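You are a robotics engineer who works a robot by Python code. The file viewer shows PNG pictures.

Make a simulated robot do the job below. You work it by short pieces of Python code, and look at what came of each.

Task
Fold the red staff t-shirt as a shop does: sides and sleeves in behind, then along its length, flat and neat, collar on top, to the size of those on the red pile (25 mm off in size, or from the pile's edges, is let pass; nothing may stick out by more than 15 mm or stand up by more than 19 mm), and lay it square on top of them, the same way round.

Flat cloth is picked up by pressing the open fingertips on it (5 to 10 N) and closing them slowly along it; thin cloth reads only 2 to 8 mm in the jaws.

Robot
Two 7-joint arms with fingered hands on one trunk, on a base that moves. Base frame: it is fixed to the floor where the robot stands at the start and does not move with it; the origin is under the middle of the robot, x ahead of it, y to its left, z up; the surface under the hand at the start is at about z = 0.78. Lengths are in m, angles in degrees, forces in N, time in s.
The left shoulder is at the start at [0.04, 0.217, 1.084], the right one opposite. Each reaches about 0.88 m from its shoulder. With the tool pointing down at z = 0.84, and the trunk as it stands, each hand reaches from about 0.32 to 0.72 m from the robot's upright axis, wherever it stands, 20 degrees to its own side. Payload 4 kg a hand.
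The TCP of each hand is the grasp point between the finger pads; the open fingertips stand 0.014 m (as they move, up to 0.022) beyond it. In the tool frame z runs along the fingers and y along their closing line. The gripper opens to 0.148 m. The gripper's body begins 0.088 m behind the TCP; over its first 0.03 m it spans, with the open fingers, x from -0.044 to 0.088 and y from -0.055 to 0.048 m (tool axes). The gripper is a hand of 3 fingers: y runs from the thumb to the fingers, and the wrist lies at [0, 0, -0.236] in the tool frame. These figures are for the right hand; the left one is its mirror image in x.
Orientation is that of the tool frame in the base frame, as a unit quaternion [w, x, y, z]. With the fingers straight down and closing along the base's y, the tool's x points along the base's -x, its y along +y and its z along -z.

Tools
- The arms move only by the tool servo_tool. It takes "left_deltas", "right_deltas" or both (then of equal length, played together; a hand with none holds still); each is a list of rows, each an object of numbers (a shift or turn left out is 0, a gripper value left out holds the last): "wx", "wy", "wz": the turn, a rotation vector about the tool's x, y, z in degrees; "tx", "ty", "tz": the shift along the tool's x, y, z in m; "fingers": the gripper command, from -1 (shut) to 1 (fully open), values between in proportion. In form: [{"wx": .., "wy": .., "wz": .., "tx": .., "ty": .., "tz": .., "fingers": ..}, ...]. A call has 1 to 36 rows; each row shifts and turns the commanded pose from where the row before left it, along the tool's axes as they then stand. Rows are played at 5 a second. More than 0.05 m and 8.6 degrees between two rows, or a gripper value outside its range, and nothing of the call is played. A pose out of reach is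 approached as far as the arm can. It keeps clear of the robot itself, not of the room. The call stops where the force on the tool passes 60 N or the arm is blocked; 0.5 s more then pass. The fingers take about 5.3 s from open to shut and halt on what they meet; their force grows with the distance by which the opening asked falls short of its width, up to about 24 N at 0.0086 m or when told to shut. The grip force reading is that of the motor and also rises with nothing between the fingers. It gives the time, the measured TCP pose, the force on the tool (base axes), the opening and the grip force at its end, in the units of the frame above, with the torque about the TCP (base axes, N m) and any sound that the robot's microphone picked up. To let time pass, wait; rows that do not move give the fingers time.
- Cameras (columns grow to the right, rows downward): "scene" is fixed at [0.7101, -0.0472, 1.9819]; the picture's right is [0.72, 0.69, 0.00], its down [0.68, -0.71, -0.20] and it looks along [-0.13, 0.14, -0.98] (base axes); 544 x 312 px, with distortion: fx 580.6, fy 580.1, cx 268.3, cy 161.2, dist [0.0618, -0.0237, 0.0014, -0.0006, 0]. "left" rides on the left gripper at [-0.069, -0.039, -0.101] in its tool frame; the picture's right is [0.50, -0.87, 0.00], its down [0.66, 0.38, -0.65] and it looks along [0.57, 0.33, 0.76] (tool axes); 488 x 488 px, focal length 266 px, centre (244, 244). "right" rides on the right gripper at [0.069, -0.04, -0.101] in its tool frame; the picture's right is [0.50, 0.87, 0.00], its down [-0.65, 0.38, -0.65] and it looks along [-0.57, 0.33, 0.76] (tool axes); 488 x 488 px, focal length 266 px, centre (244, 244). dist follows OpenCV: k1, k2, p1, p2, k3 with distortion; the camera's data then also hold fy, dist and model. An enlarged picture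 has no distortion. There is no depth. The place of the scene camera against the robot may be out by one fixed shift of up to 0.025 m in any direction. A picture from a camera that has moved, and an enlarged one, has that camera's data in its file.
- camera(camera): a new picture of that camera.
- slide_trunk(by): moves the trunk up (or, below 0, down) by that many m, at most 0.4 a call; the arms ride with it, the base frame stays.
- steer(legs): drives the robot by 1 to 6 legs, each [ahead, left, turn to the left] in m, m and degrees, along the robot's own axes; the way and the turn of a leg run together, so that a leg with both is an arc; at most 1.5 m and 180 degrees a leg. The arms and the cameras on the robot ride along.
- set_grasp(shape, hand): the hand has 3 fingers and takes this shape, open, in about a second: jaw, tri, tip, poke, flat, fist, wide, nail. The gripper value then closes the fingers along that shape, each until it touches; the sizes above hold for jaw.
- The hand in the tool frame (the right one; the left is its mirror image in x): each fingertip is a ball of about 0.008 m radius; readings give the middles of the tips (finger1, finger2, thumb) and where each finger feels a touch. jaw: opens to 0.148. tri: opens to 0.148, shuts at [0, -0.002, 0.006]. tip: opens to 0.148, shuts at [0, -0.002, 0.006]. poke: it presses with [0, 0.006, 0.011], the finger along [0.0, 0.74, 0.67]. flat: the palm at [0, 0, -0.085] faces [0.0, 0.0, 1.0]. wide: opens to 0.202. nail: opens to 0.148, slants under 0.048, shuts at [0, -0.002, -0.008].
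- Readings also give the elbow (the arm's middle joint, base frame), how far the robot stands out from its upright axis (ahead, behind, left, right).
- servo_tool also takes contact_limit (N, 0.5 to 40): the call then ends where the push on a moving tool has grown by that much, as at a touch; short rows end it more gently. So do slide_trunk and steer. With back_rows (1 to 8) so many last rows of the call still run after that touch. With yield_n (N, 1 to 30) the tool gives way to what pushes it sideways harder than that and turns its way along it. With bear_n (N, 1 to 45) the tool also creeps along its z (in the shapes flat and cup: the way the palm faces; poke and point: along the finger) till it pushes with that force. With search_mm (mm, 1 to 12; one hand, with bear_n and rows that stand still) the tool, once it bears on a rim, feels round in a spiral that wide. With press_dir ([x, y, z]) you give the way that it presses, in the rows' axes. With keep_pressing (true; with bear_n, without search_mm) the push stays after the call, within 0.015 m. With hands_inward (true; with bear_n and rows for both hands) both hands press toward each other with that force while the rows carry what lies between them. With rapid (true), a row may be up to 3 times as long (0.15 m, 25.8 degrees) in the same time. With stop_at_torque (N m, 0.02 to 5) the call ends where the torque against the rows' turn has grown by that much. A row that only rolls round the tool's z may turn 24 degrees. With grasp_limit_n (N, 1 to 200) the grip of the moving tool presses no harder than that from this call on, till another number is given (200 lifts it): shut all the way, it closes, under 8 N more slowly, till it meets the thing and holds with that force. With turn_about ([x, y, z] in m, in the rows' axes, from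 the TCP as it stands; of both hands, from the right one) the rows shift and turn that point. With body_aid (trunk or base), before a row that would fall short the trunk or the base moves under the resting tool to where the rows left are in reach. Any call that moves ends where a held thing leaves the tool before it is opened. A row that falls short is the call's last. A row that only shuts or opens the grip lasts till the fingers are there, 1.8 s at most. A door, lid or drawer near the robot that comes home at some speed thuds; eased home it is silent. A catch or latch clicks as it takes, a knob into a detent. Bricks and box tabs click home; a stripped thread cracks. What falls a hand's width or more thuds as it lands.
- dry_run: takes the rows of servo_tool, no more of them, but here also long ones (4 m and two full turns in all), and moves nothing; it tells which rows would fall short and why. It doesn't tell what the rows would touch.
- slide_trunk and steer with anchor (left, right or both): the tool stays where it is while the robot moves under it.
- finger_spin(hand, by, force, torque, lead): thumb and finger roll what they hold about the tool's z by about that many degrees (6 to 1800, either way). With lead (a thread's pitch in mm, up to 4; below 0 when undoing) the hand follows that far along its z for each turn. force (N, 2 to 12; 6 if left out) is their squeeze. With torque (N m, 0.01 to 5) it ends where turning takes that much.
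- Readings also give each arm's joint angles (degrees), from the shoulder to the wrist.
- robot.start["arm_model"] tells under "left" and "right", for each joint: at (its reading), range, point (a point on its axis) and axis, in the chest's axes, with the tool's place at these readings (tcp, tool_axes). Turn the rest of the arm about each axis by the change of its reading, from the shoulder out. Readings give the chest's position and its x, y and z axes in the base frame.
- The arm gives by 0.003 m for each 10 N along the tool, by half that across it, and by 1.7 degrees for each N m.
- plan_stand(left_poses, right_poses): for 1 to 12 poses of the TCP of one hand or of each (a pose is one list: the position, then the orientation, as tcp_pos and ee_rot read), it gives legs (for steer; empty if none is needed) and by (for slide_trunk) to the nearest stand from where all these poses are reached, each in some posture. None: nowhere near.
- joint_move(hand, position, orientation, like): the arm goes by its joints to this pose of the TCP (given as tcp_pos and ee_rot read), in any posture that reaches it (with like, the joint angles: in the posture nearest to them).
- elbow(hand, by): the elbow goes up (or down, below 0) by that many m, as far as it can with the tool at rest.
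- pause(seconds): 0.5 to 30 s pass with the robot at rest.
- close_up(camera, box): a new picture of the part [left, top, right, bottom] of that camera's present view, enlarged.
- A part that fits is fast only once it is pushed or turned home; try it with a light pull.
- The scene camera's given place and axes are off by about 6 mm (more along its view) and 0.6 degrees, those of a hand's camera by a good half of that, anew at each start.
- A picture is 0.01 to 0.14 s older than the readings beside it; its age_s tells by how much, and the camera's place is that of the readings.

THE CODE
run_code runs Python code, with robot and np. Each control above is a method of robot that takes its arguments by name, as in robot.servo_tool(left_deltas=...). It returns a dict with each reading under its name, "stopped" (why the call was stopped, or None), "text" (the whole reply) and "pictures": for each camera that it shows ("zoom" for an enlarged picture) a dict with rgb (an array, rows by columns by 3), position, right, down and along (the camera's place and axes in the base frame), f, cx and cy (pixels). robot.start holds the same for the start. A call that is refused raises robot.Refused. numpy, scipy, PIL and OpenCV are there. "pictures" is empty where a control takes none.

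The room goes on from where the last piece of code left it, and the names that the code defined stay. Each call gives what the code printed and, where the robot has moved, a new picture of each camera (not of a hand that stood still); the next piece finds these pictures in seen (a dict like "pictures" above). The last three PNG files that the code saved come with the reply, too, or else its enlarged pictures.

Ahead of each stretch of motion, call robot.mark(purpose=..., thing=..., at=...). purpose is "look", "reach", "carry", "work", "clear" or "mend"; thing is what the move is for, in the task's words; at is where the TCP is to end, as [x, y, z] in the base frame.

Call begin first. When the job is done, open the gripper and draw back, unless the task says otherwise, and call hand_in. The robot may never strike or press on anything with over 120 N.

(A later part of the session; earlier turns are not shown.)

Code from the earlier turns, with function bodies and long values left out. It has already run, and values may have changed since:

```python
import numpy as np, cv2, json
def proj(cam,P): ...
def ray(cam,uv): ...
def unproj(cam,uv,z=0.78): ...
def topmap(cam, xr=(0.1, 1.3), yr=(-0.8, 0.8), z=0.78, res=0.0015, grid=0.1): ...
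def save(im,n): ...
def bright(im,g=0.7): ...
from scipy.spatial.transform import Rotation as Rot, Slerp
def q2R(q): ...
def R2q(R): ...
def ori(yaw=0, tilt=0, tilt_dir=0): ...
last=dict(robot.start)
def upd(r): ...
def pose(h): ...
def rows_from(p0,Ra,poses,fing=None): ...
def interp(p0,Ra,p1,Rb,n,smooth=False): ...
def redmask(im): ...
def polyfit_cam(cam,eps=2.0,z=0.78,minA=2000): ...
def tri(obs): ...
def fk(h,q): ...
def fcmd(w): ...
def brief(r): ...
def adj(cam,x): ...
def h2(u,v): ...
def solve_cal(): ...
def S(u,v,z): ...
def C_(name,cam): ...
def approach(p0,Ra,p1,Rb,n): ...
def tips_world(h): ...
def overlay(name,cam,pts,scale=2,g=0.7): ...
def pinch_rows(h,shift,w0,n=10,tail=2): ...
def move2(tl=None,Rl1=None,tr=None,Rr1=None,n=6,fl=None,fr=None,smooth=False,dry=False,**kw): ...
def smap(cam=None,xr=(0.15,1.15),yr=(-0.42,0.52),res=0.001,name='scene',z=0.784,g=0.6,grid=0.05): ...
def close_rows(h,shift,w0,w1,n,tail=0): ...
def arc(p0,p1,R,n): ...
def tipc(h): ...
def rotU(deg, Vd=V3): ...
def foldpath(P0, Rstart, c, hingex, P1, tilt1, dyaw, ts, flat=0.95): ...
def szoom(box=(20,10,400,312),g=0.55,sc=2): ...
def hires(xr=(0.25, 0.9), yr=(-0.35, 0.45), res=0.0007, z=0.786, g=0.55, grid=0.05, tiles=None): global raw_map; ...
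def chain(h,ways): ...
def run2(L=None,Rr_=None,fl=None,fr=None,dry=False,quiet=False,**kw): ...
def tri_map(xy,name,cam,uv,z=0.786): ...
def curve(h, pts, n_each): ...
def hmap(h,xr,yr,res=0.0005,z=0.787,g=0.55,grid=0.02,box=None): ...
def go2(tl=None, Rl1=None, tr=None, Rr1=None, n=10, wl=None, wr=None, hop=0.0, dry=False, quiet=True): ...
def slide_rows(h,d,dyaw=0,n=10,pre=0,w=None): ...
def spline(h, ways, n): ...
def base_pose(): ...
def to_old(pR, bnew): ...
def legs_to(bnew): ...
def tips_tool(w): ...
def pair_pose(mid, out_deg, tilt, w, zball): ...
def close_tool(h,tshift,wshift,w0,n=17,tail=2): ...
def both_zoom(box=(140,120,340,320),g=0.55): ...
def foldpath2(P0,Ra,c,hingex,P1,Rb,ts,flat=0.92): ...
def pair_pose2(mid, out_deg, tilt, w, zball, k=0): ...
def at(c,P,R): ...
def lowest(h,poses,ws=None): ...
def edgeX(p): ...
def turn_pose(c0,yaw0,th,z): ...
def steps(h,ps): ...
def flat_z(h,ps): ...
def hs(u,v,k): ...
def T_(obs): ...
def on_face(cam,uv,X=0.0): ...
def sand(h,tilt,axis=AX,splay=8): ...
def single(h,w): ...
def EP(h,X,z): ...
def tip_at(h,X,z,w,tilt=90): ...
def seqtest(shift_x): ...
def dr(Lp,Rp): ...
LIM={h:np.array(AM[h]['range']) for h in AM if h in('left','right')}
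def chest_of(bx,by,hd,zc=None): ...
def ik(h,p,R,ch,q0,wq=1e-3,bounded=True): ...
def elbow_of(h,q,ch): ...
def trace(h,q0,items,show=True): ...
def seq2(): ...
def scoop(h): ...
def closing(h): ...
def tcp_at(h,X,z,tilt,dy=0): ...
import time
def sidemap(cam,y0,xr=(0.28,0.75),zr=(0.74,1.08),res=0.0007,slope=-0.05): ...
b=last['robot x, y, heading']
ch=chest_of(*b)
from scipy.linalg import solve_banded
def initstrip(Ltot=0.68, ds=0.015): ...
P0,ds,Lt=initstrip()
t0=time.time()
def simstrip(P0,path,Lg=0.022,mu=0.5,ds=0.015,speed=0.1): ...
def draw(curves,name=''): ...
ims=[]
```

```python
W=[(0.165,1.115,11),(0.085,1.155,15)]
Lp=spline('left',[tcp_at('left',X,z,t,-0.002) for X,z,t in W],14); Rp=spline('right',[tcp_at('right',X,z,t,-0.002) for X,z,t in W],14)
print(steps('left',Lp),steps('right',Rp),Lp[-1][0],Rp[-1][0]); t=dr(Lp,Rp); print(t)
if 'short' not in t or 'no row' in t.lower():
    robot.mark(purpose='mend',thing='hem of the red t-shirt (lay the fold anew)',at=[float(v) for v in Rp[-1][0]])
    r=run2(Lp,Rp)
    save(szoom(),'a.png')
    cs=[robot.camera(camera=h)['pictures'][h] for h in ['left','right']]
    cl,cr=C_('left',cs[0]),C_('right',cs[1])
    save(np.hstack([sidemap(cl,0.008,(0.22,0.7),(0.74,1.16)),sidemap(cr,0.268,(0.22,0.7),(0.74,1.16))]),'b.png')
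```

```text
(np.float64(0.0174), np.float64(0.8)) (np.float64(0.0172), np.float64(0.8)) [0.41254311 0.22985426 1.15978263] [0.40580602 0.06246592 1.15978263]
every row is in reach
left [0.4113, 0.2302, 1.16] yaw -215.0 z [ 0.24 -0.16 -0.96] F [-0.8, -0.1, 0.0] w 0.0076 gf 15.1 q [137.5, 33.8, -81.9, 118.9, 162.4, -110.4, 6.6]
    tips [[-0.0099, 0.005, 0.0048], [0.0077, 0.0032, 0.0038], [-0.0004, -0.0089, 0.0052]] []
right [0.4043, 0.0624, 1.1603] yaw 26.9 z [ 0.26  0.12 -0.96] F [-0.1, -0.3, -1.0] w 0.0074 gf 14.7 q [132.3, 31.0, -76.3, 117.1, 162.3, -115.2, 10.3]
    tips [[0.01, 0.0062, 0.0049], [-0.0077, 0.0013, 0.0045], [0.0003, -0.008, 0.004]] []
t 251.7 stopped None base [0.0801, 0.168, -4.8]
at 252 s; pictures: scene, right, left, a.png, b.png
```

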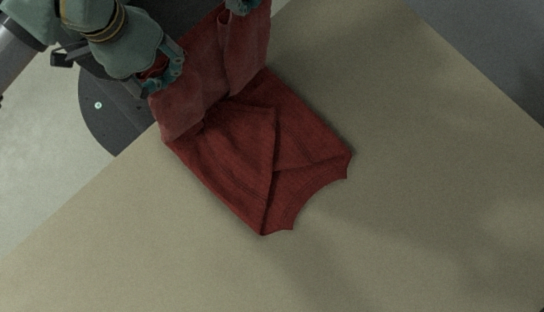

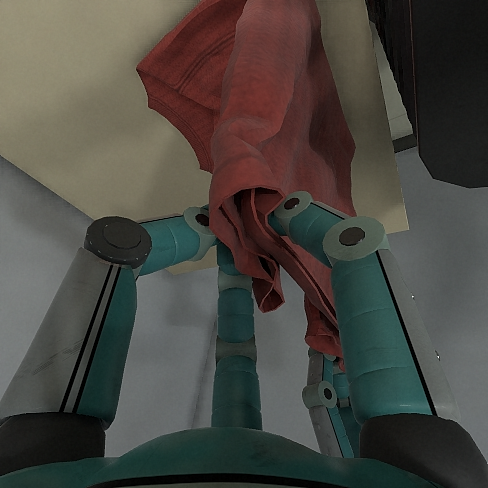

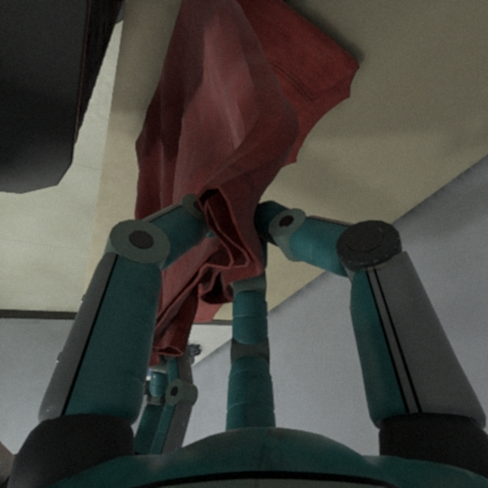

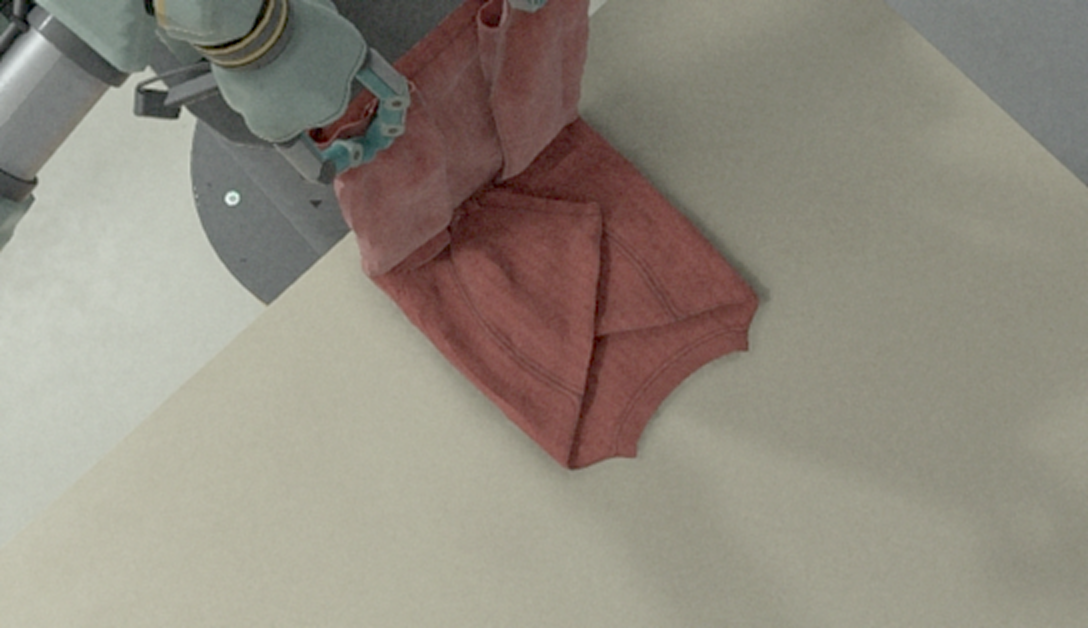

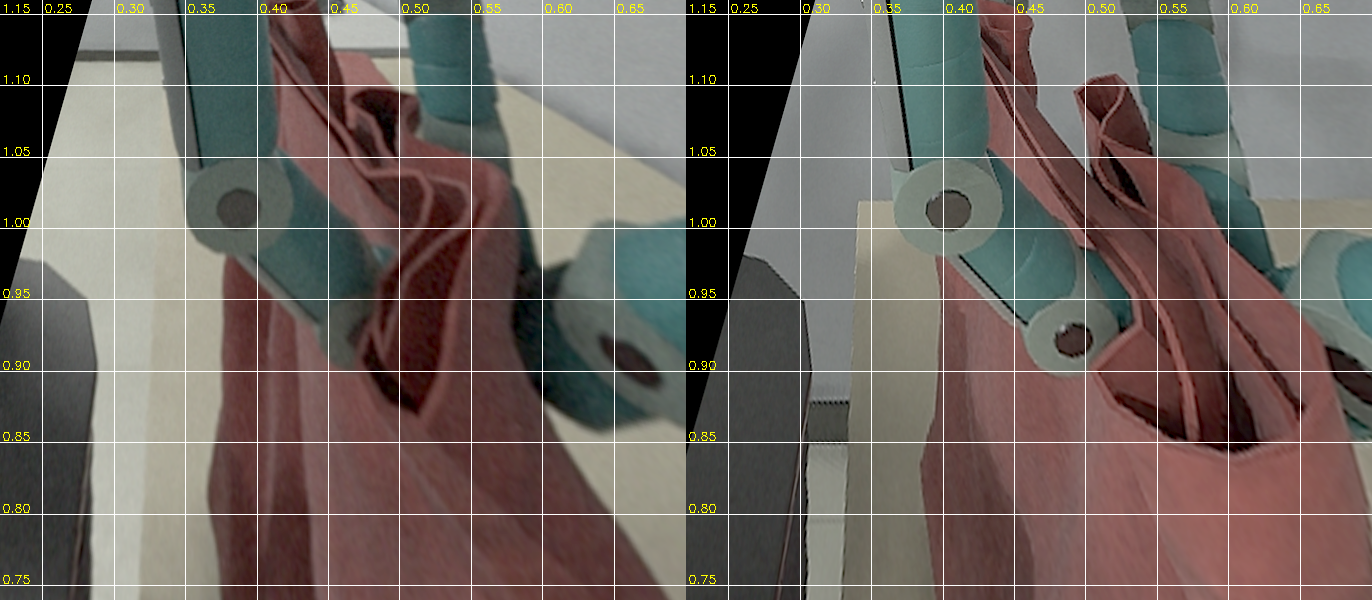

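```python
save(hires((0.22,0.78),(-0.1,0.4),0.0007),'a.png')
a=robot.close_up(camera='scene',box=[130,30,310,170])['pictures']['zoom']
save(cv2.resize(bright(a['rgb'],0.55),None,fx=2,fy=2,interpolation=cv2.INTER_CUBIC),'b.png')
save(both_zoom((110,0,400,290)),'c.png')
```

```text
at 253 s; pictures: a.png, b.png, c.png
```

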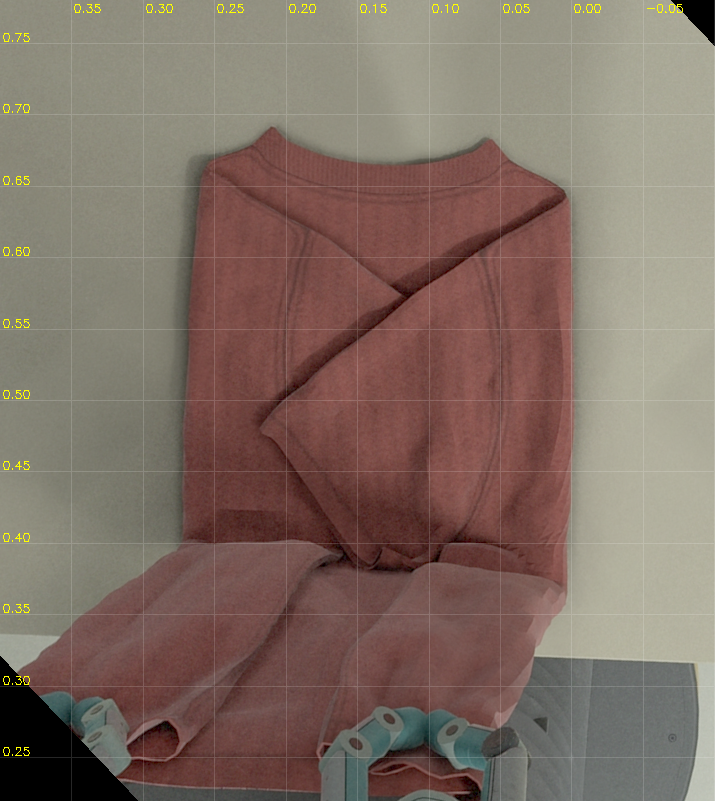

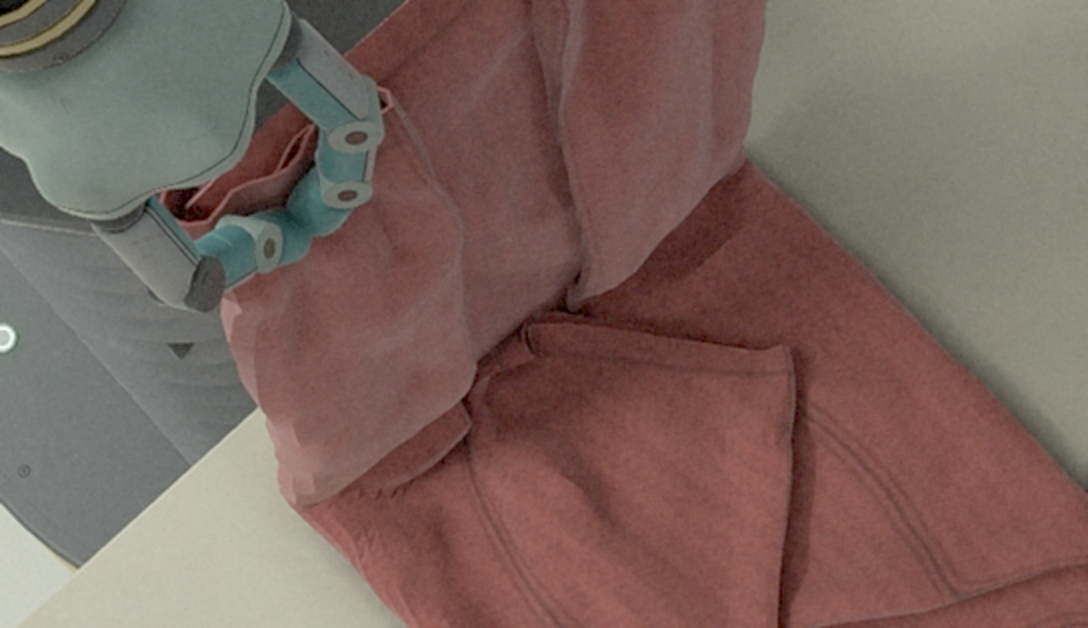

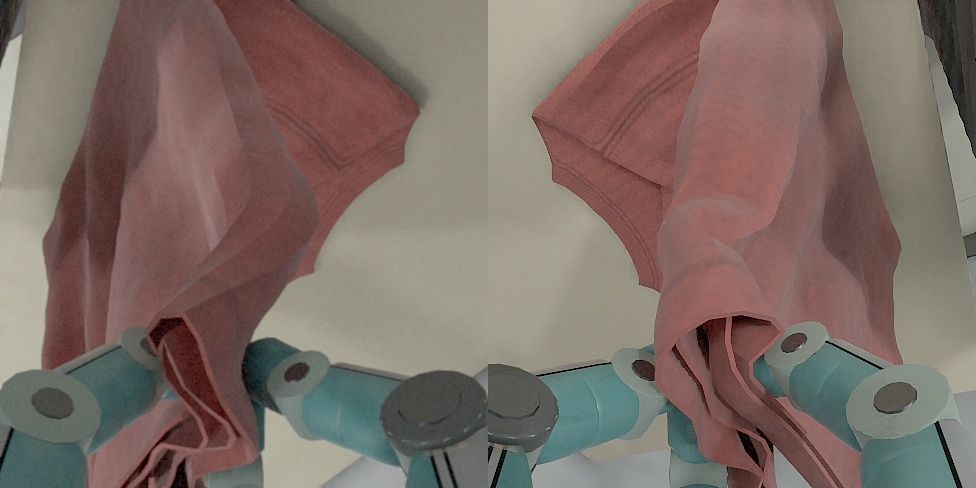

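```python
W=[(0.035,1.135,18),(0.012,1.08,10)]
Lp=spline('left',[tcp_at('left',X,z,t,-0.004) for X,z,t in W],12); Rp=spline('right',[tcp_at('right',X,z,t,-0.004) for X,z,t in W],12)
print(steps('left',Lp),steps('right',Rp),Lp[-1][0],Rp[-1][0]); t=dr(Lp,Rp); print(t)
if t.startswith('every row'):
    robot.mark(purpose='work',thing='hem half of the red t-shirt (lengthwise fold)',at=[float(v) for v in Rp[-1][0]])
    r=run2(Lp,Rp)
    save(hires((0.22,0.78),(-0.1,0.4),0.0007),'a.png')
    cs=[robot.camera(camera=h)['pictures'][h] for h in ['left','right']]
    cl,cr=C_('left',cs[0]),C_('right',cs[1])
    save(np.hstack([sidemap(cl,0.008,(0.22,0.6),(0.70,1.1)),sidemap(cr,0.268,(0.22,0.6),(0.70,1.1))]),'b.png')
```

```text
(np.float64(0.0112), np.float64(1.4)) (np.float64(0.0111), np.float64(1.4)) [0.34014161 0.23291707 1.08487612] [0.33340453 0.06552873 1.08487612]
every row is in reach
left [0.341, 0.2327, 1.0841] yaw -214.7 z [ 0.16 -0.15 -0.98] F [-0.2, 0.2, 0.0] w 0.0076 gf 14.7 q [134.4, 33.3, -79.0, 137.3, 158.1, -96.9, 16.9]
    tips [[-0.0099, 0.005, 0.0048], [0.0077, 0.0032, 0.0038], [-0.0004, -0.0089, 0.0052]] []
right [0.3343, 0.0649, 1.0838] yaw 26.9 z [ 0.18  0.13 -0.97] F [-0.1, -0.6, 0.3] w 0.0074 gf 14.7 q [129.5, 31.7, -74.8, 136.1, 158.0, -101.4, 19.1]
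    tips [[0.01, 0.0062, 0.0049], [-0.0077, 0.0013, 0.0045], [0.0003, -0.008, 0.004]] []
t 255.8 stopped None base [0.0801, 0.168, -4.8]
at 256 s; pictures: scene, right, left, a.png, b.png
```

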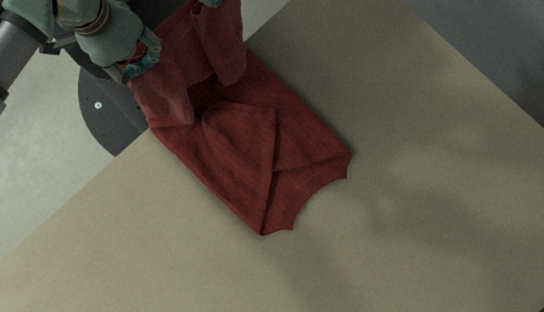

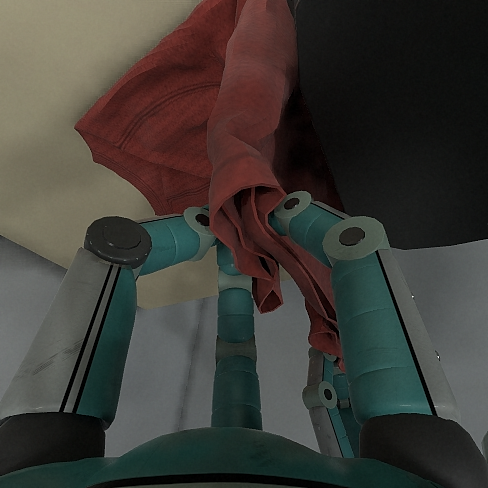

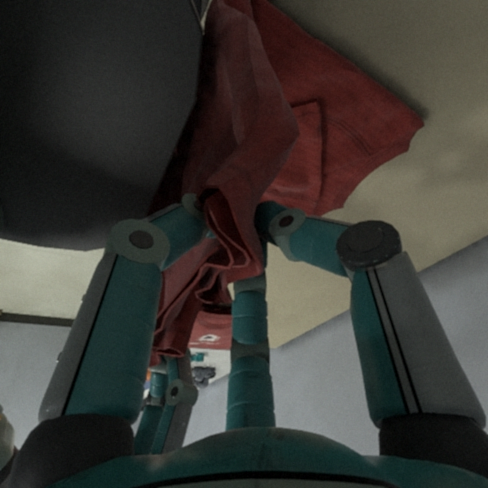

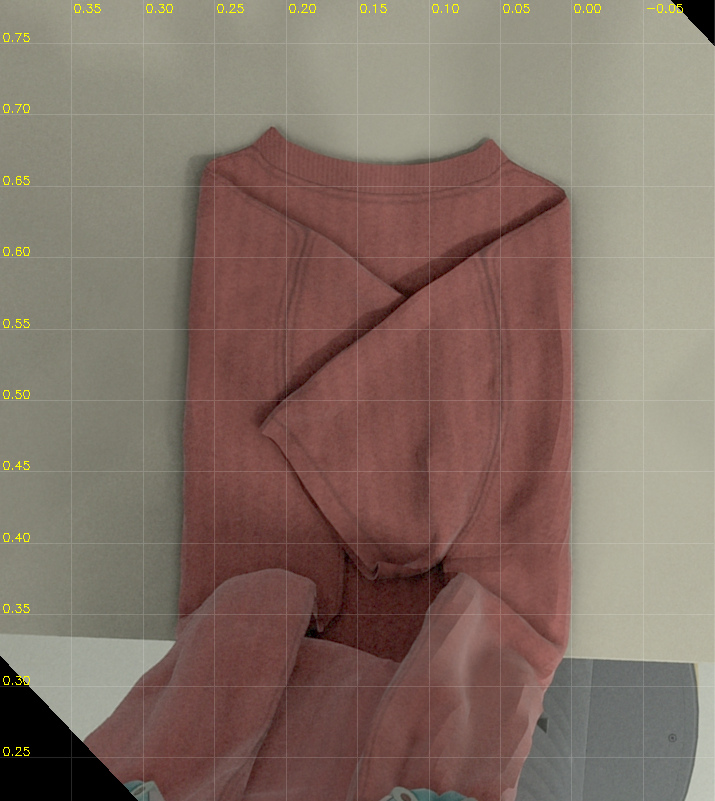

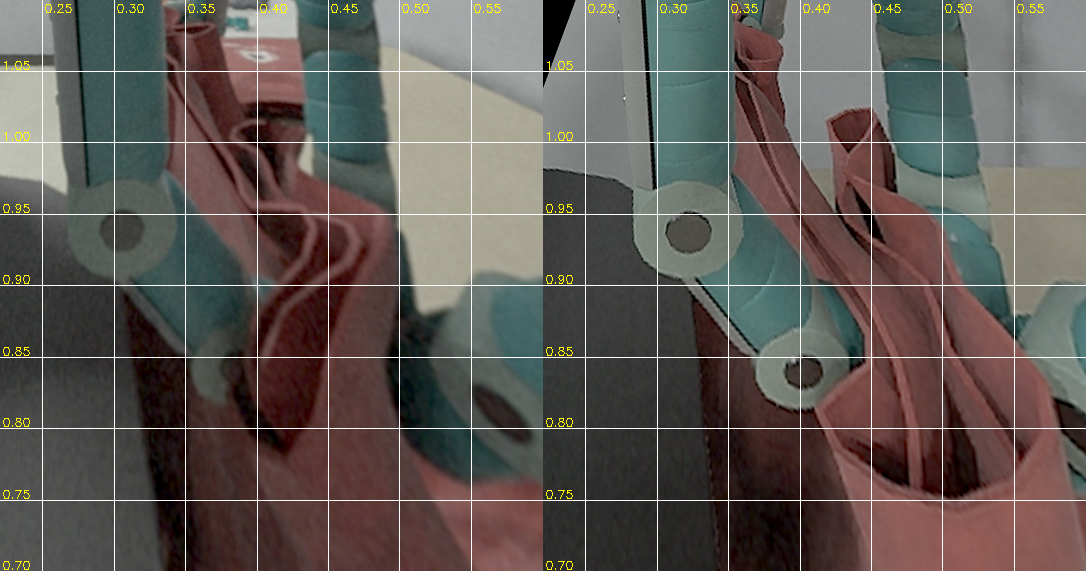

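```python
W=[(0.10,1.032,4),(0.205,0.935,-8)]
Lp=spline('left',[tcp_at('left',X,z,t,-0.003) for X,z,t in W],16); Rp=spline('right',[tcp_at('right',X,z,t,-0.003) for X,z,t in W],16)
print(steps('left',Lp),steps('right',Rp),Lp[-1][0],Rp[-1][0]); t=dr(Lp,Rp); print(t)
if t.startswith('every row'):
    robot.mark(purpose='work',thing='hem half of the red t-shirt (lengthwise fold)',at=[float(v) for v in Rp[-1][0]])
    r=run2(Lp,Rp)
    save(hires((0.22,0.78),(-0.1,0.4),0.0007),'a.png')
    cs=[robot.camera(camera=h)['pictures'][h] for h in ['left','right']]
    cl,cr=C_('left',cs[0]),C_('right',cs[1])
    save(np.hstack([sidemap(cl,0.008,(0.28,0.7),(0.70,1.0)),sidemap(cr,0.268,(0.28,0.7),(0.70,1.0))]),'b.png')
```

```text
(np.float64(0.0179), np.float64(1.5)) (np.float64(0.0179), np.float64(1.5)) [0.53421659 0.22034602 0.93990315] [0.5274795  0.05295768 0.93990315]
every row is in reach
left [0.5343, 0.22, 0.9403] yaw -213.4 z [-0.14 -0.13 -0.98] F [0.7, 0.2, -0.6] w 0.0076 gf 15.0 q [101.7, 31.0, -89.8, 102.9, 144.6, -107.1, -12.2]
    tips [[-0.0099, 0.005, 0.0048], [0.0065, 0.0034, 0.0044], [-0.0004, -0.0089, 0.0052]] []
right [0.5272, 0.053, 0.9401] yaw 25.4 z [-0.12  0.15 -0.98] F [-0.4, -0.2, 0.7] w 0.0074 gf 14.2 q [97.1, 27.9, -83.5, 100.1, 145.1, -114.1, -8.8]
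    tips [[0.01, 0.0062, 0.0049], [-0.0077, 0.0013, 0.0045], [0.0003, -0.008, 0.004]] []
t 260.1 stopped None base [0.0801, 0.168, -4.8]
at 261 s; pictures: scene, right, left, a.png, b.png
```

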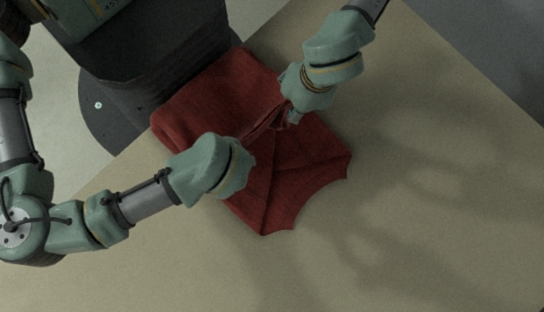

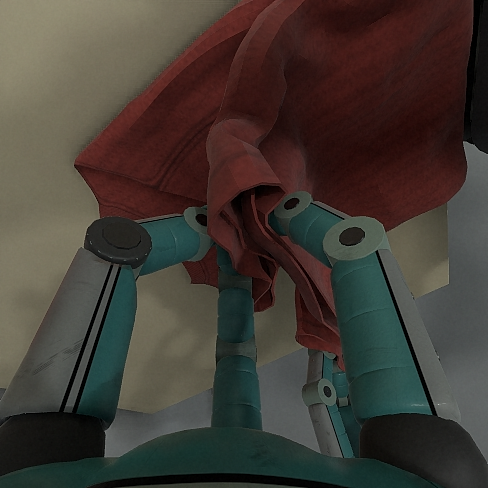

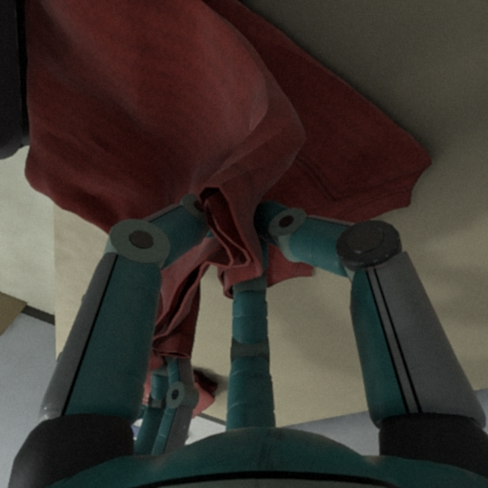

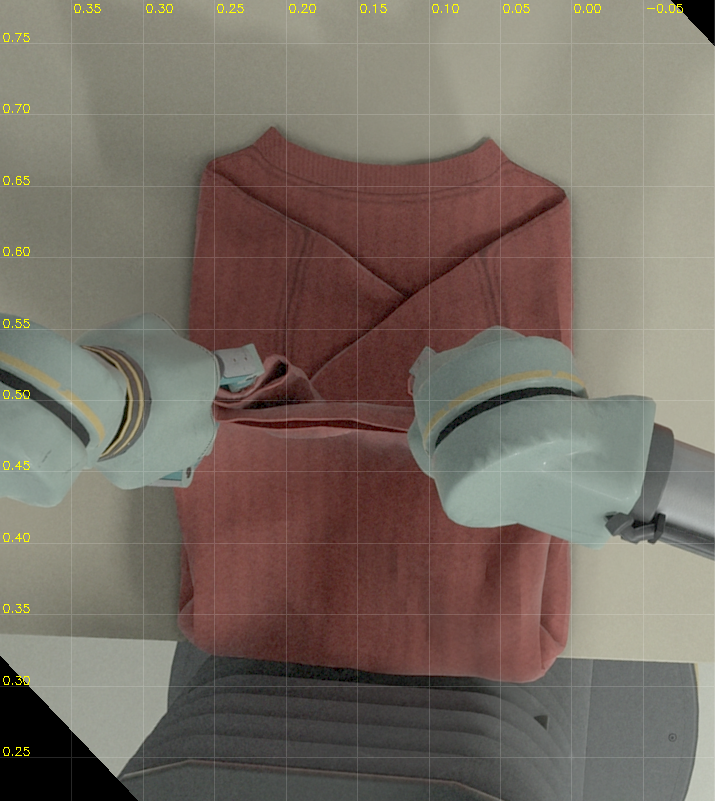

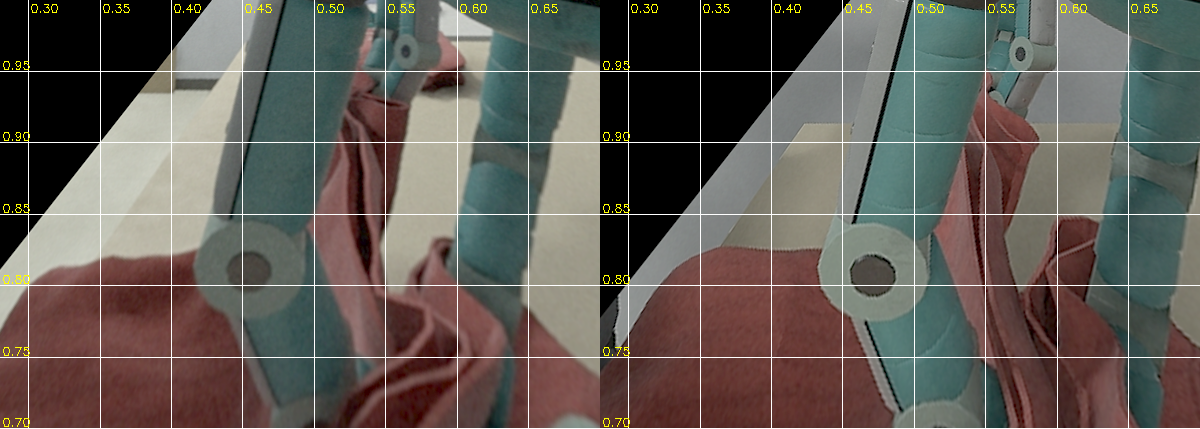

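```python
for tl in [-18,-24,-30,-36]:
    W=[(0.262,0.875,(tl-8)/2-2),(0.295,0.822,tl)]
    Lp=spline('left',[tcp_at('left',X,z,t,-0.003) for X,z,t in W],12); Rp=spline('right',[tcp_at('right',X,z,t,-0.003) for X,z,t in W],12)
    print(tl,steps('left',Lp),Lp[-1][0],Rp[-1][0]); print(dr(Lp,Rp))
    for h,ps in [('left',Lp),('right',Rp)]:
        q=trace(h,last[h+'_joint angles'],[(p,ch) for p in ps],show=False); print('  ',h,np.round(q[-1]))
```

```text
-18 (np.float64(0.0144), np.float64(1.2)) [0.62483626 0.21400928 0.826709  ] [0.61809917 0.04662094 0.826709  ]
every row is in reach
   left [  86.   18.  -91.   64.  144. -115.  -34.]
   right [  83.   14.  -84.   59.  142. -122.  -32.]
-24 (np.float64(0.0144), np.float64(1.7)) [0.62531892 0.21397553 0.82652327] [0.61858184 0.04658719 0.82652327]
every row is in reach
   left [  86.   14.  -93.   53.  153. -122.  -36.]
   right [  84.   10.  -86.   47.  151. -129.  -34.]
-30 (np.float64(0.0145), np.float64(2.3)) [0.62577958 0.21394332 0.82628799] [0.61904249 0.04655498 0.82628799]
every row is in reach
   left [  86.    9.  -95.   39.  163. -132.  -37.]
   right [  84.    3.  -89.   29.  161. -139.  -36.]
-36 (np.float64(0.0146), np.float64(2.8)) [0.62621317 0.213913   0.82600572] [0.61947609 0.04652466 0.82600572]
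left hand would fall short: row 11 (row 11: joint 5 at its end (1 is at the shoulder); short by 0.007 m and 2. | right hand would fall short: row 12 (row 12: joint 6 at its end (1 is at the shoulder); short by 0.01 m and 2.
   left [  81.   -3.  -69.   11.  160. -163.  -25.]
   right [  82.   -5.  -77.   11.  161. -156.  -32.]
at 261 s; pictures: scene
```

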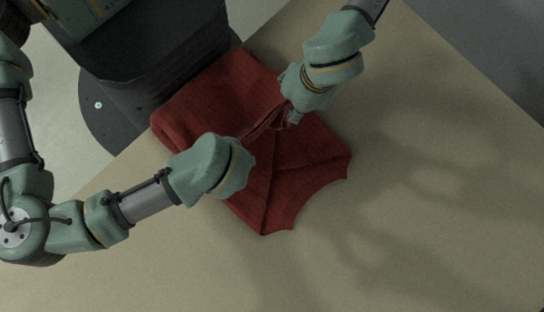

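```python
tl=-24
W=[(0.262,0.875,-18),(0.295,0.822,tl)]
Lp=spline('left',[tcp_at('left',X,z,t,-0.002) for X,z,t in W],12); Rp=spline('right',[tcp_at('right',X,z,t,-0.002) for X,z,t in W],12)
robot.mark(purpose='work',thing='hem half of the red t-shirt (lengthwise fold)',at=[float(v) for v in Rp[-1][0]])
r=run2(Lp,Rp)
save(hires((0.22,0.78),(-0.1,0.4),0.0007),'a.png')
save(both_zoom((60,20,420,380)),'b.png')
```

```text
left [0.6253, 0.2146, 0.827] yaw -209.6 z [-0.41 -0.11 -0.9 ] F [0.3, 0.4, 0.2] w 0.0076 gf 16.0 q [87.3, 15.4, -92.8, 56.2, 153.2, -121.2, -34.6]
    tips [[-0.0099, 0.005, 0.0048], [0.0065, 0.0034, 0.0044], [-0.0004, -0.0089, 0.0052]] []
right [0.6184, 0.048, 0.8272] yaw 21.3 z [-0.39  0.17 -0.9 ] F [-0.5, 0.7, 0.8] w 0.0074 gf 15.8 q [84.9, 11.0, -86.4, 50.2, 151.5, -127.8, -32.4]
    tips [[0.01, 0.0062, 0.0049], [-0.0077, 0.0013, 0.0045], [0.0003, -0.008, 0.004]] []
t 264.4 stopped None base [0.0801, 0.168, -4.8]
at 264 s; pictures: scene, right, left, a.png, b.png
```

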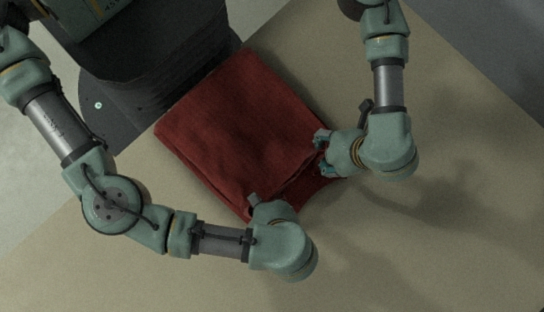

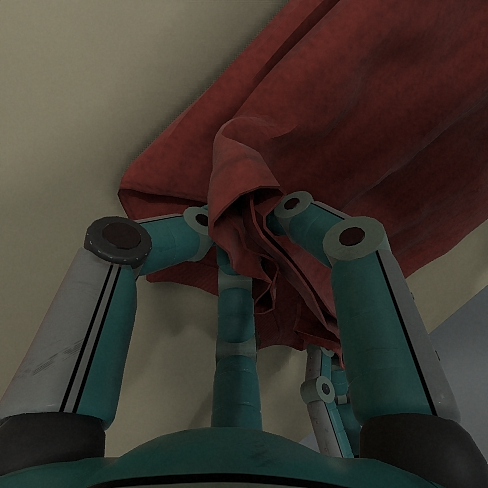

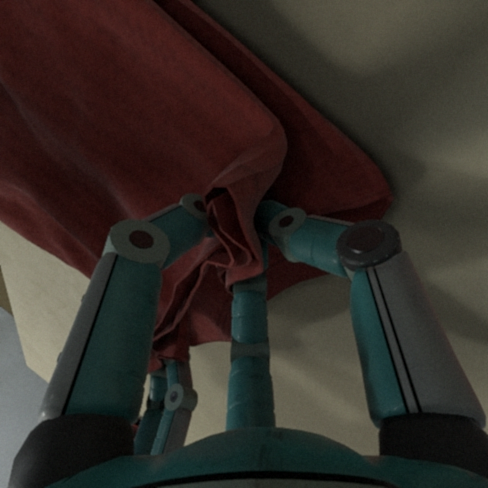

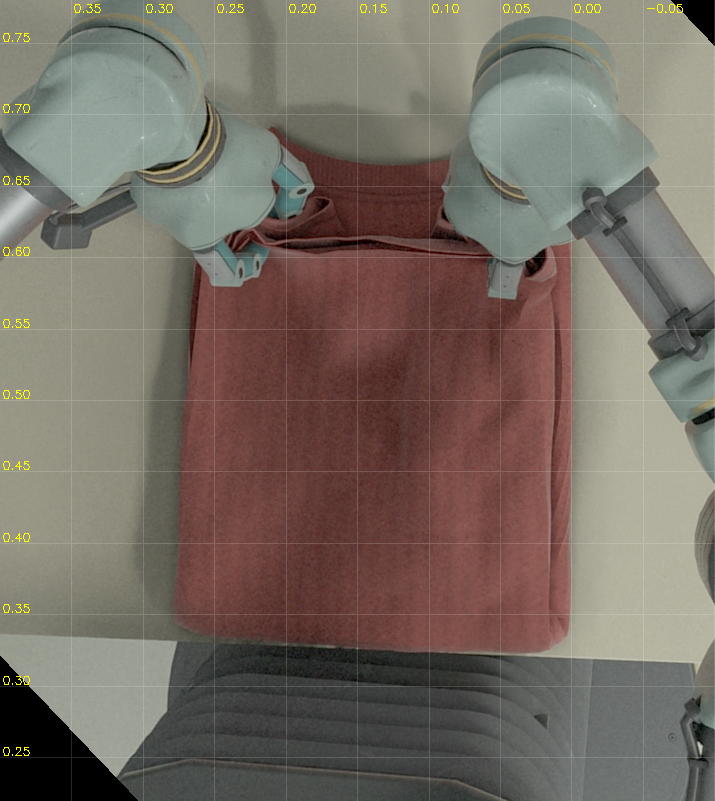

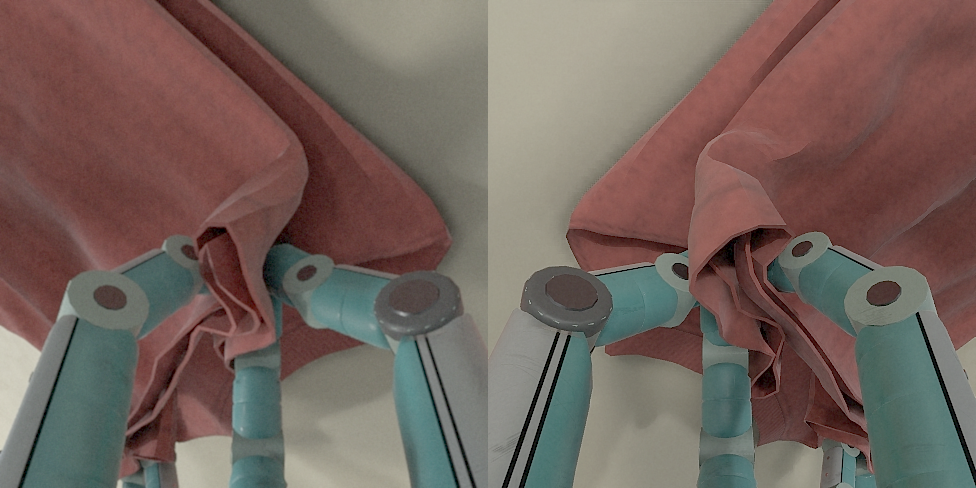

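```python
def wp(h,W,dy=-0.002): return chain(h,[tcp_at(h,X,z,t,dy)+(n,) for X,z,t,n in W])
W=[(0.300,0.820,-22,4),(0.315,0.820,-18,4),(0.365,0.820,-8,6),(0.385,0.845,-4,3),(0.39,0.90,0,4)]
ws=list(np.linspace(0.0075,0.05,9)[1:])+[0.05]*13
Lp,Rp=wp('left',W),wp('right',W)
print(steps('left',Lp),lowest('left',Lp,ws),lowest('right',Rp,ws)); t=dr(Lp,Rp); print(t)
if t.startswith('every row'):
    robot.mark(purpose='clear',thing='hem of the red t-shirt',at=[float(v) for v in Rp[-1][0]])
    f=[fcmd(w) for w in ws]
    r=run2(Lp,Rp,f,f)
    save(hires((0.22,0.78),(-0.1,0.4),0.0007),'a.png')
```

```text
(np.float64(0.0138), np.float64(1.7)) 0.8022 0.8022
every row is in reach
left [0.7175, 0.2093, 0.9043] yaw -214.2 z [-0.01 -0.14 -0.99] F [-0.3, 0.5, -0.2] w 0.049 gf 0.2 q [93.7, 16.0, -85.3, 57.2, 131.8, -111.0, -41.4]
    tips [[-0.0276, 0.0173, 0.0054], [0.0293, 0.0172, 0.0056], [0.0007, -0.0329, 0.0062]] []
right [0.7114, 0.0402, 0.9044] yaw 26.1 z [ 0.01  0.14 -0.99] F [-0.3, -0.1, 0.0] w 0.0499 gf 0.1 q [91.3, 11.1, -78.6, 51.1, 128.5, -115.9, -41.8]
    tips [[0.0289, 0.0169, 0.0058], [-0.0281, 0.0175, 0.0057], [0.0004, -0.0326, 0.006]] []
t 269.9 stopped None base [0.0801, 0.168, -4.8]
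at 270 s; pictures: scene, right, left, a.png
```

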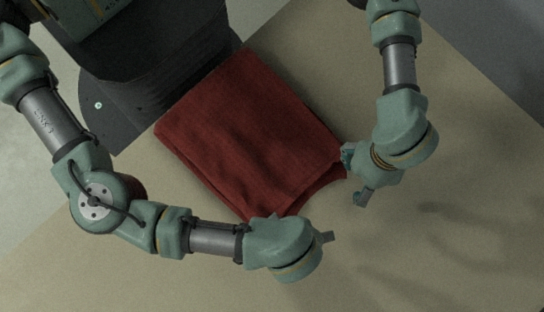

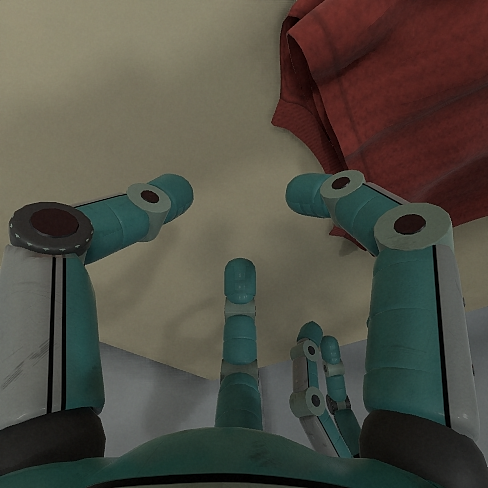

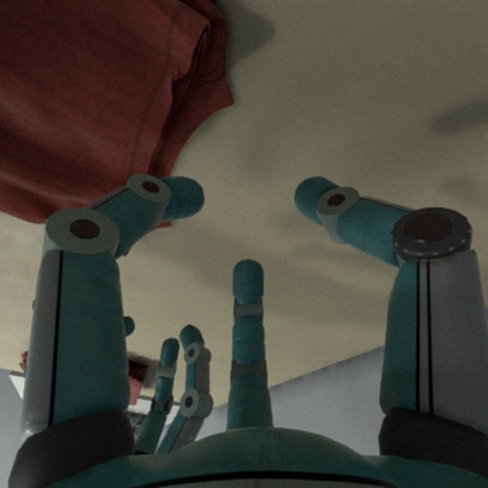

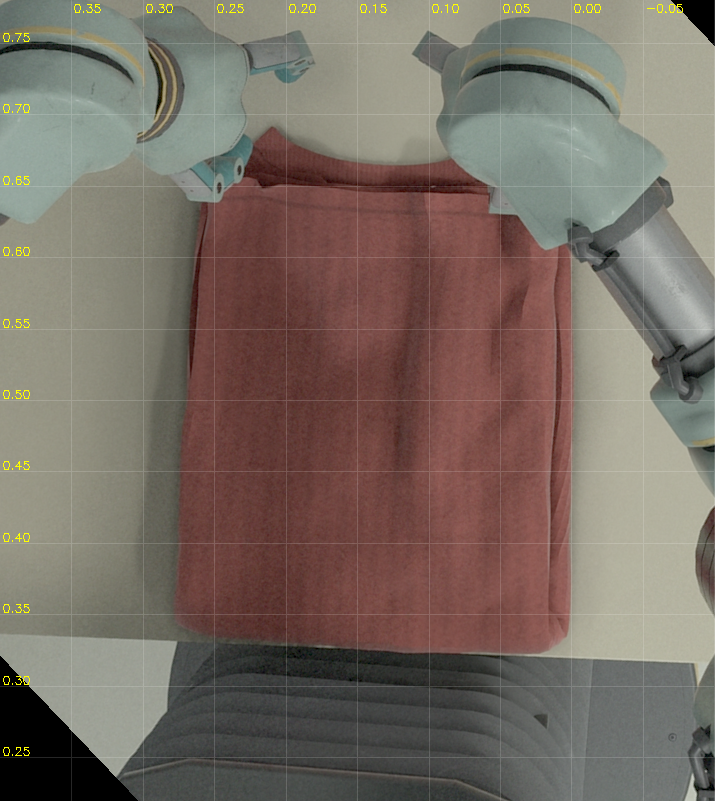

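```python
print(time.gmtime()[3:6]); brief(last)
cs=[robot.camera(camera=h)['pictures'][h] for h in ['left','right']]
zl=robot.close_up(camera='left',box=[0,0,260,260])['pictures']['zoom']; zr=robot.close_up(camera='right',box=[228,0,488,260])['pictures']['zoom']
save(np.hstack([bright(zl['rgb'],0.55),bright(zr['rgb'],0.55)]),'a.png')
save(szoom((130,20,380,270)),'b.png')
```

```text
(9, 20, 56)
left [0.7175, 0.2093, 0.9043] yaw -214.2 z [-0.01 -0.14 -0.99] F [-0.3, 0.5, -0.2] w 0.049 gf 0.2 q [93.7, 16.0, -85.3, 57.2, 131.8, -111.0, -41.4]
    tips [[-0.0276, 0.0173, 0.0054], [0.0293, 0.0172, 0.0056], [0.0007, -0.0329, 0.0062]] [('left_touch', [[-0.0393, 0.0279, 0.0151], None, None])]
right [0.7114, 0.0402, 0.9044] yaw 26.1 z [ 0.01  0.14 -0.99] F [-0.3, -0.1, 0.0] w 0.0499 gf 0.1 q [91.3, 11.1, -78.6, 51.1, 128.5, -115.9, -41.8]
    tips [[0.0289, 0.0169, 0.0058], [-0.0281, 0.0175, 0.0057], [0.0004, -0.0326, 0.006]] []
t 269.9 stopped None base [0.0801, 0.168, -4.8]
at 270 s; pictures: a.png, b.png
```

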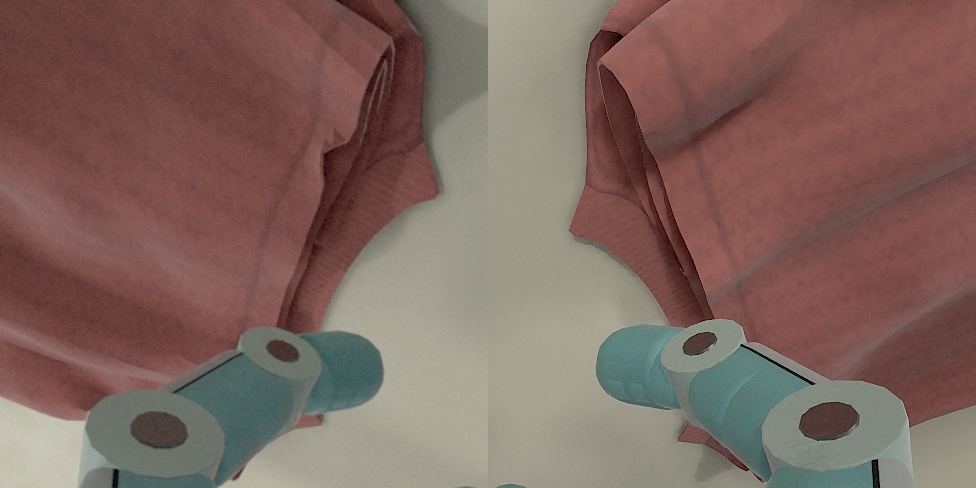

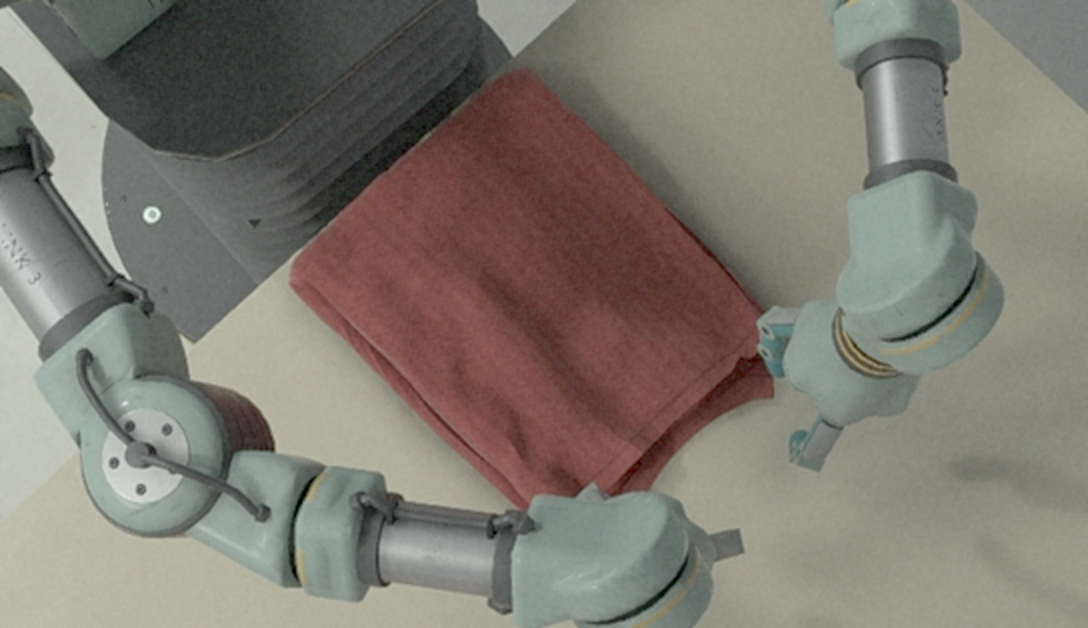

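```python
PU=np.array([np.cos(np.radians(97)),np.sin(np.radians(97)),0]); PV=np.array([PU[1],-PU[0],0])
PCOL=np.array([0.6135,-0.441,0.825])
def sand2(h,tilt,axis,s):
    return Rot.from_euler('z',axis,degrees=True)*Rot.from_euler('y',-tilt,degrees=True)*Rot.from_euler('x',s,degrees=True)*ori(30 if h=='right' else 150)
def laypose(h,s_back,hh,tilt,spl,half=0.10):
    R=sand2(h,tilt,97,spl); return PCOL-PU*s_back+PV*(half if h=='right' else -half)+[0,0,hh]-R.apply([0,0,0.005]),R
LAY=[(0.335,0.275,0),(0.27,0.215,-8),(0.18,0.13,-16),(0.09,0.035,-25),(0.03,0.035,-15)]
def links(h,q,chx):
    C,Rc=chx; p,R,pts=fk(h,q); pts=C+Rc.apply(pts); p=C+Rc.apply(p); Rw=Rc.as_matrix()@R
    w=p+Rw@[0,0,-0.236]; cam=p+Rw@[0.069 if h=='right' else -0.069,-0.04,-0.101]
    return [(pts[1],pts[3],0.055),(pts[3],w,0.048),(w,p+Rw@[0,0,-0.1],0.055),(p+Rw@[0,0,-0.1],p+Rw@[0,0,-0.03],0.045),(cam,cam+Rw@[0,0,-0.03],0.025)]
def segd(a,b,c,d):
    t=np.linspace(0,1,9)[:,None]; A=a+(b-a)*t; B=c+(d-c)*t
    return np.linalg.norm(A[:,None]-B[None],axis=2).min()
def clear(ql,qr,chx):
    return min(segd(a,b,c,d)-r1-r2 for a,b,r1 in links('left',ql,chx) for c,d,r2 in links('right',qr,chx))
Q0={'left':np.array([110,30,-84,100,144,-113,-10.]),'right':np.array([106,27,-78,98,144,-119,-7.])}
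def evalstand(bx,by,hd,zc,sl,sr,lay=LAY,show=False,Q=None):
    chx=chest_of(bx,by,hd,zc); qs={}; worst=0
    for h,s in [('left',sl),('right',sr)]:
        q=(Q or Q0)[h].copy(); 
        if Q is None: q[6]+= -60
        qs[h]=[]
        for sb,hh,t in lay:
            p,R=laypose(h,sb,hh,t,s); q,e=ik(h,p,R,chx,q,wq=2e-3); qs[h].append(q); worst=max(worst,e)
            if show: print('   ',h,np.round(p,3),np.round(q),'e%.2f'%e,np.round(elbow_of(h,q,chx),2))
    cl_=[round(float(clear(a,b,chx)),3) for a,b in zip(qs['left'],qs['right'])]
    return round(worst,2),cl_,round(min(q[3] for h in qs for q in qs[h]))
t0=time.time()
for sl,sr in [(-8,8),(-15,-5),(-22,-15)]:
  for hd in [10,25]:
    for by in [-0.55,-0.62,-0.70]:
        print(sl,sr,hd,by,evalstand(0.05,by,hd,1.2,sl,sr))
print(time.time()-t0)
```

```text
-8 8 10 -0.55 (6.1, [-0.063, -0.096, -0.047, 0.006, 0.01], 11)
-8 8 10 -0.62 (7.5, [-0.082, -0.072, -0.024, 0.023, 0.028], 11)
-8 8 10 -0.7 (10.68, [-0.075, -0.044, 0.001, 0.04, 0.042], 11)
-8 8 25 -0.55 (12.17, [0.004, 0.016, 0.024, 0.009, 0.013], 11)
-8 8 25 -0.62 (7.88, [0.002, 0.003, 0.009, 0.026, 0.031], 11)
-8 8 25 -0.7 (7.02, [-0.015, -0.019, 0.0, 0.044, 0.048], 11)
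-15 -5 10 -0.55 (5.67, [-0.015, -0.014, 0.017, 0.004, 0.008], 11)
-15 -5 10 -0.62 (4.48, [-0.025, -0.006, -0.014, 0.017, 0.023], 11)
-15 -5 10 -0.7 (7.92, [-0.037, -0.041, -0.005, 0.037, 0.046], 11)
-15 -5 25 -0.55 (11.72, [0.04, 0.041, 0.054, 0.06, 0.062], 45)
-15 -5 25 -0.62 (7.29, [0.037, 0.035, 0.056, 0.022, 0.028], 11)
-15 -5 25 -0.7 (4.18, [0.032, 0.044, 0.044, 0.035, 0.042], 11)
-22 -15 10 -0.55 (5.37, [0.019, 0.01, 0.039, 0.037, 0.034], 28)
-22 -15 10 -0.62 (2.24, [0.006, 0.022, 0.038, 0.017, 0.024], 11)
-22 -15 10 -0.7 (5.93, [0.009, 0.026, 0.001, 0.037, 0.046], 14)
-22 -15 25 -0.55 (11.39, [0.058, 0.06, 0.063, 0.072, 0.076], 62)
-22 -15 25 -0.62 (6.85, [0.055, 0.048, 0.066, 0.062, 0.064], 41)
-22 -15 25 -0.7 (2.09, [0.047, 0.056, 0.063, 0.033, 0.039], 11)
5.40202260017395
at 270 s; pictures: none, as the robot has not moved
```

```python
for sl,sr in [(-8,8),(-12,0)]:
  for hd in [25,40]:
    for by in [-0.72,-0.80,-0.88]:
        print('A',sl,sr,hd,by,evalstand(0.05,by,hd,1.2,sl,sr,LAY[:3]))
    for by in [-0.42,-0.50,-0.58]:
        print('B',sl,sr,hd,by,evalstand(0.05,by,hd,1.2,sl,sr,LAY[2:]))
chx=chest_of(-0.07,0.18,-4.8)
for y0,dy in [(147+120,-180),(147-120,180),(147,180),(147,-180)]:
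    items=[((np.array([0.56,0.19,0.88]),ori(146+(y0-146)*k/4)),chx) for k in range(1,5)]+[((np.array([x,0.14,0.81]),ori(y0+dy*k)),chx) for x,k in [(0.52,0),(0.565,0.25),(0.565,0.5),(0.565,0.75),(0.54,1),(0.40,1)]]
    q=trace('left',last['left_joint angles'],items,show=False); print(y0,dy,[int(a[6]) for a in q],np.round(q[-1]))
```

```text
A -8 8 25 -0.72 (2.65, [-0.021, -0.042, 0.006], 11)
A -8 8 25 -0.8 (5.59, [-0.044, -0.012, 0.027], 11)
A -8 8 25 -0.88 (8.9, [-0.016, 0.012, 0.045], 11)
B -8 8 25 -0.42 (6.25, [0.055, 0.045, 0.048], 48)
B -8 8 25 -0.5 (1.26, [0.036, 0.028, 0.018], 21)
B -8 8 25 -0.58 (2.4, [0.028, 0.016, 0.021], 11)
A -8 8 40 -0.72 (8.15, [0.051, 0.058, 0.055], 36)
A -8 8 40 -0.8 (4.13, [0.052, 0.043, 0.025], 11)
A -8 8 40 -0.88 (5.18, [0.018, 0.008, 0.044], 11)
B -8 8 40 -0.42 (12.75, [0.099, 0.12, 0.109], 71)
B -8 8 40 -0.5 (7.69, [0.091, 0.09, 0.089], 60)
B -8 8 40 -0.58 (3.08, [0.085, 0.075, 0.073], 39)
A -12 0 25 -0.72 (1.77, [0.015, 0.028, 0.003], 11)
A -12 0 25 -0.8 (3.72, [0.007, -0.014, 0.023], 11)
A -12 0 25 -0.88 (7.12, [-0.019, 0.008, 0.039], 11)
B -12 0 25 -0.42 (6.05, [0.071, 0.063, 0.068], 64)
B -12 0 25 -0.5 (0.96, [0.057, 0.061, 0.063], 48)
B -12 0 25 -0.58 (0.48, [0.054, 0.017, 0.018], 11)
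A -12 0 40 -0.72 (7.64, [0.061, 0.069, 0.076], 55)
A -12 0 40 -0.8 (3.49, [0.067, 0.067, 0.028], 14)
A -12 0 40 -0.88 (3.4, [0.054, 0.04, 0.039], 11)
B -12 0 40 -0.42 (12.46, [0.109, 0.126, 0.116], 78)
B -12 0 40 -0.5 (7.33, [0.1, 0.095, 0.098], 72)
B -12 0 40 -0.58 (2.6, [0.093, 0.09, 0.092], 56)
267 -180 [-10, 16, 44, 71, 78, 24, -19, -62, -96, -66] [ 90.  13. -97.  94. 120. -99. -66.]
27 180 [-66, -94, -122, -150, -144, -118, -73, -29, 23, 53] [ 90.  13. -97.  94. 120. -99.  54.]
147 180 [-38, -38, -38, -37, -31, -2, 41, 84, 132, 159] [ 107.    7. -122.   94.  127.  -71.  159.]
147 -180 [-38, -38, -38, -37, -31, -90, -134, -171, -171, -158] [  64.    8.  -60.   94.  130. -155. -158.]
at 270 s; pictures: none, as the robot has not moved
```

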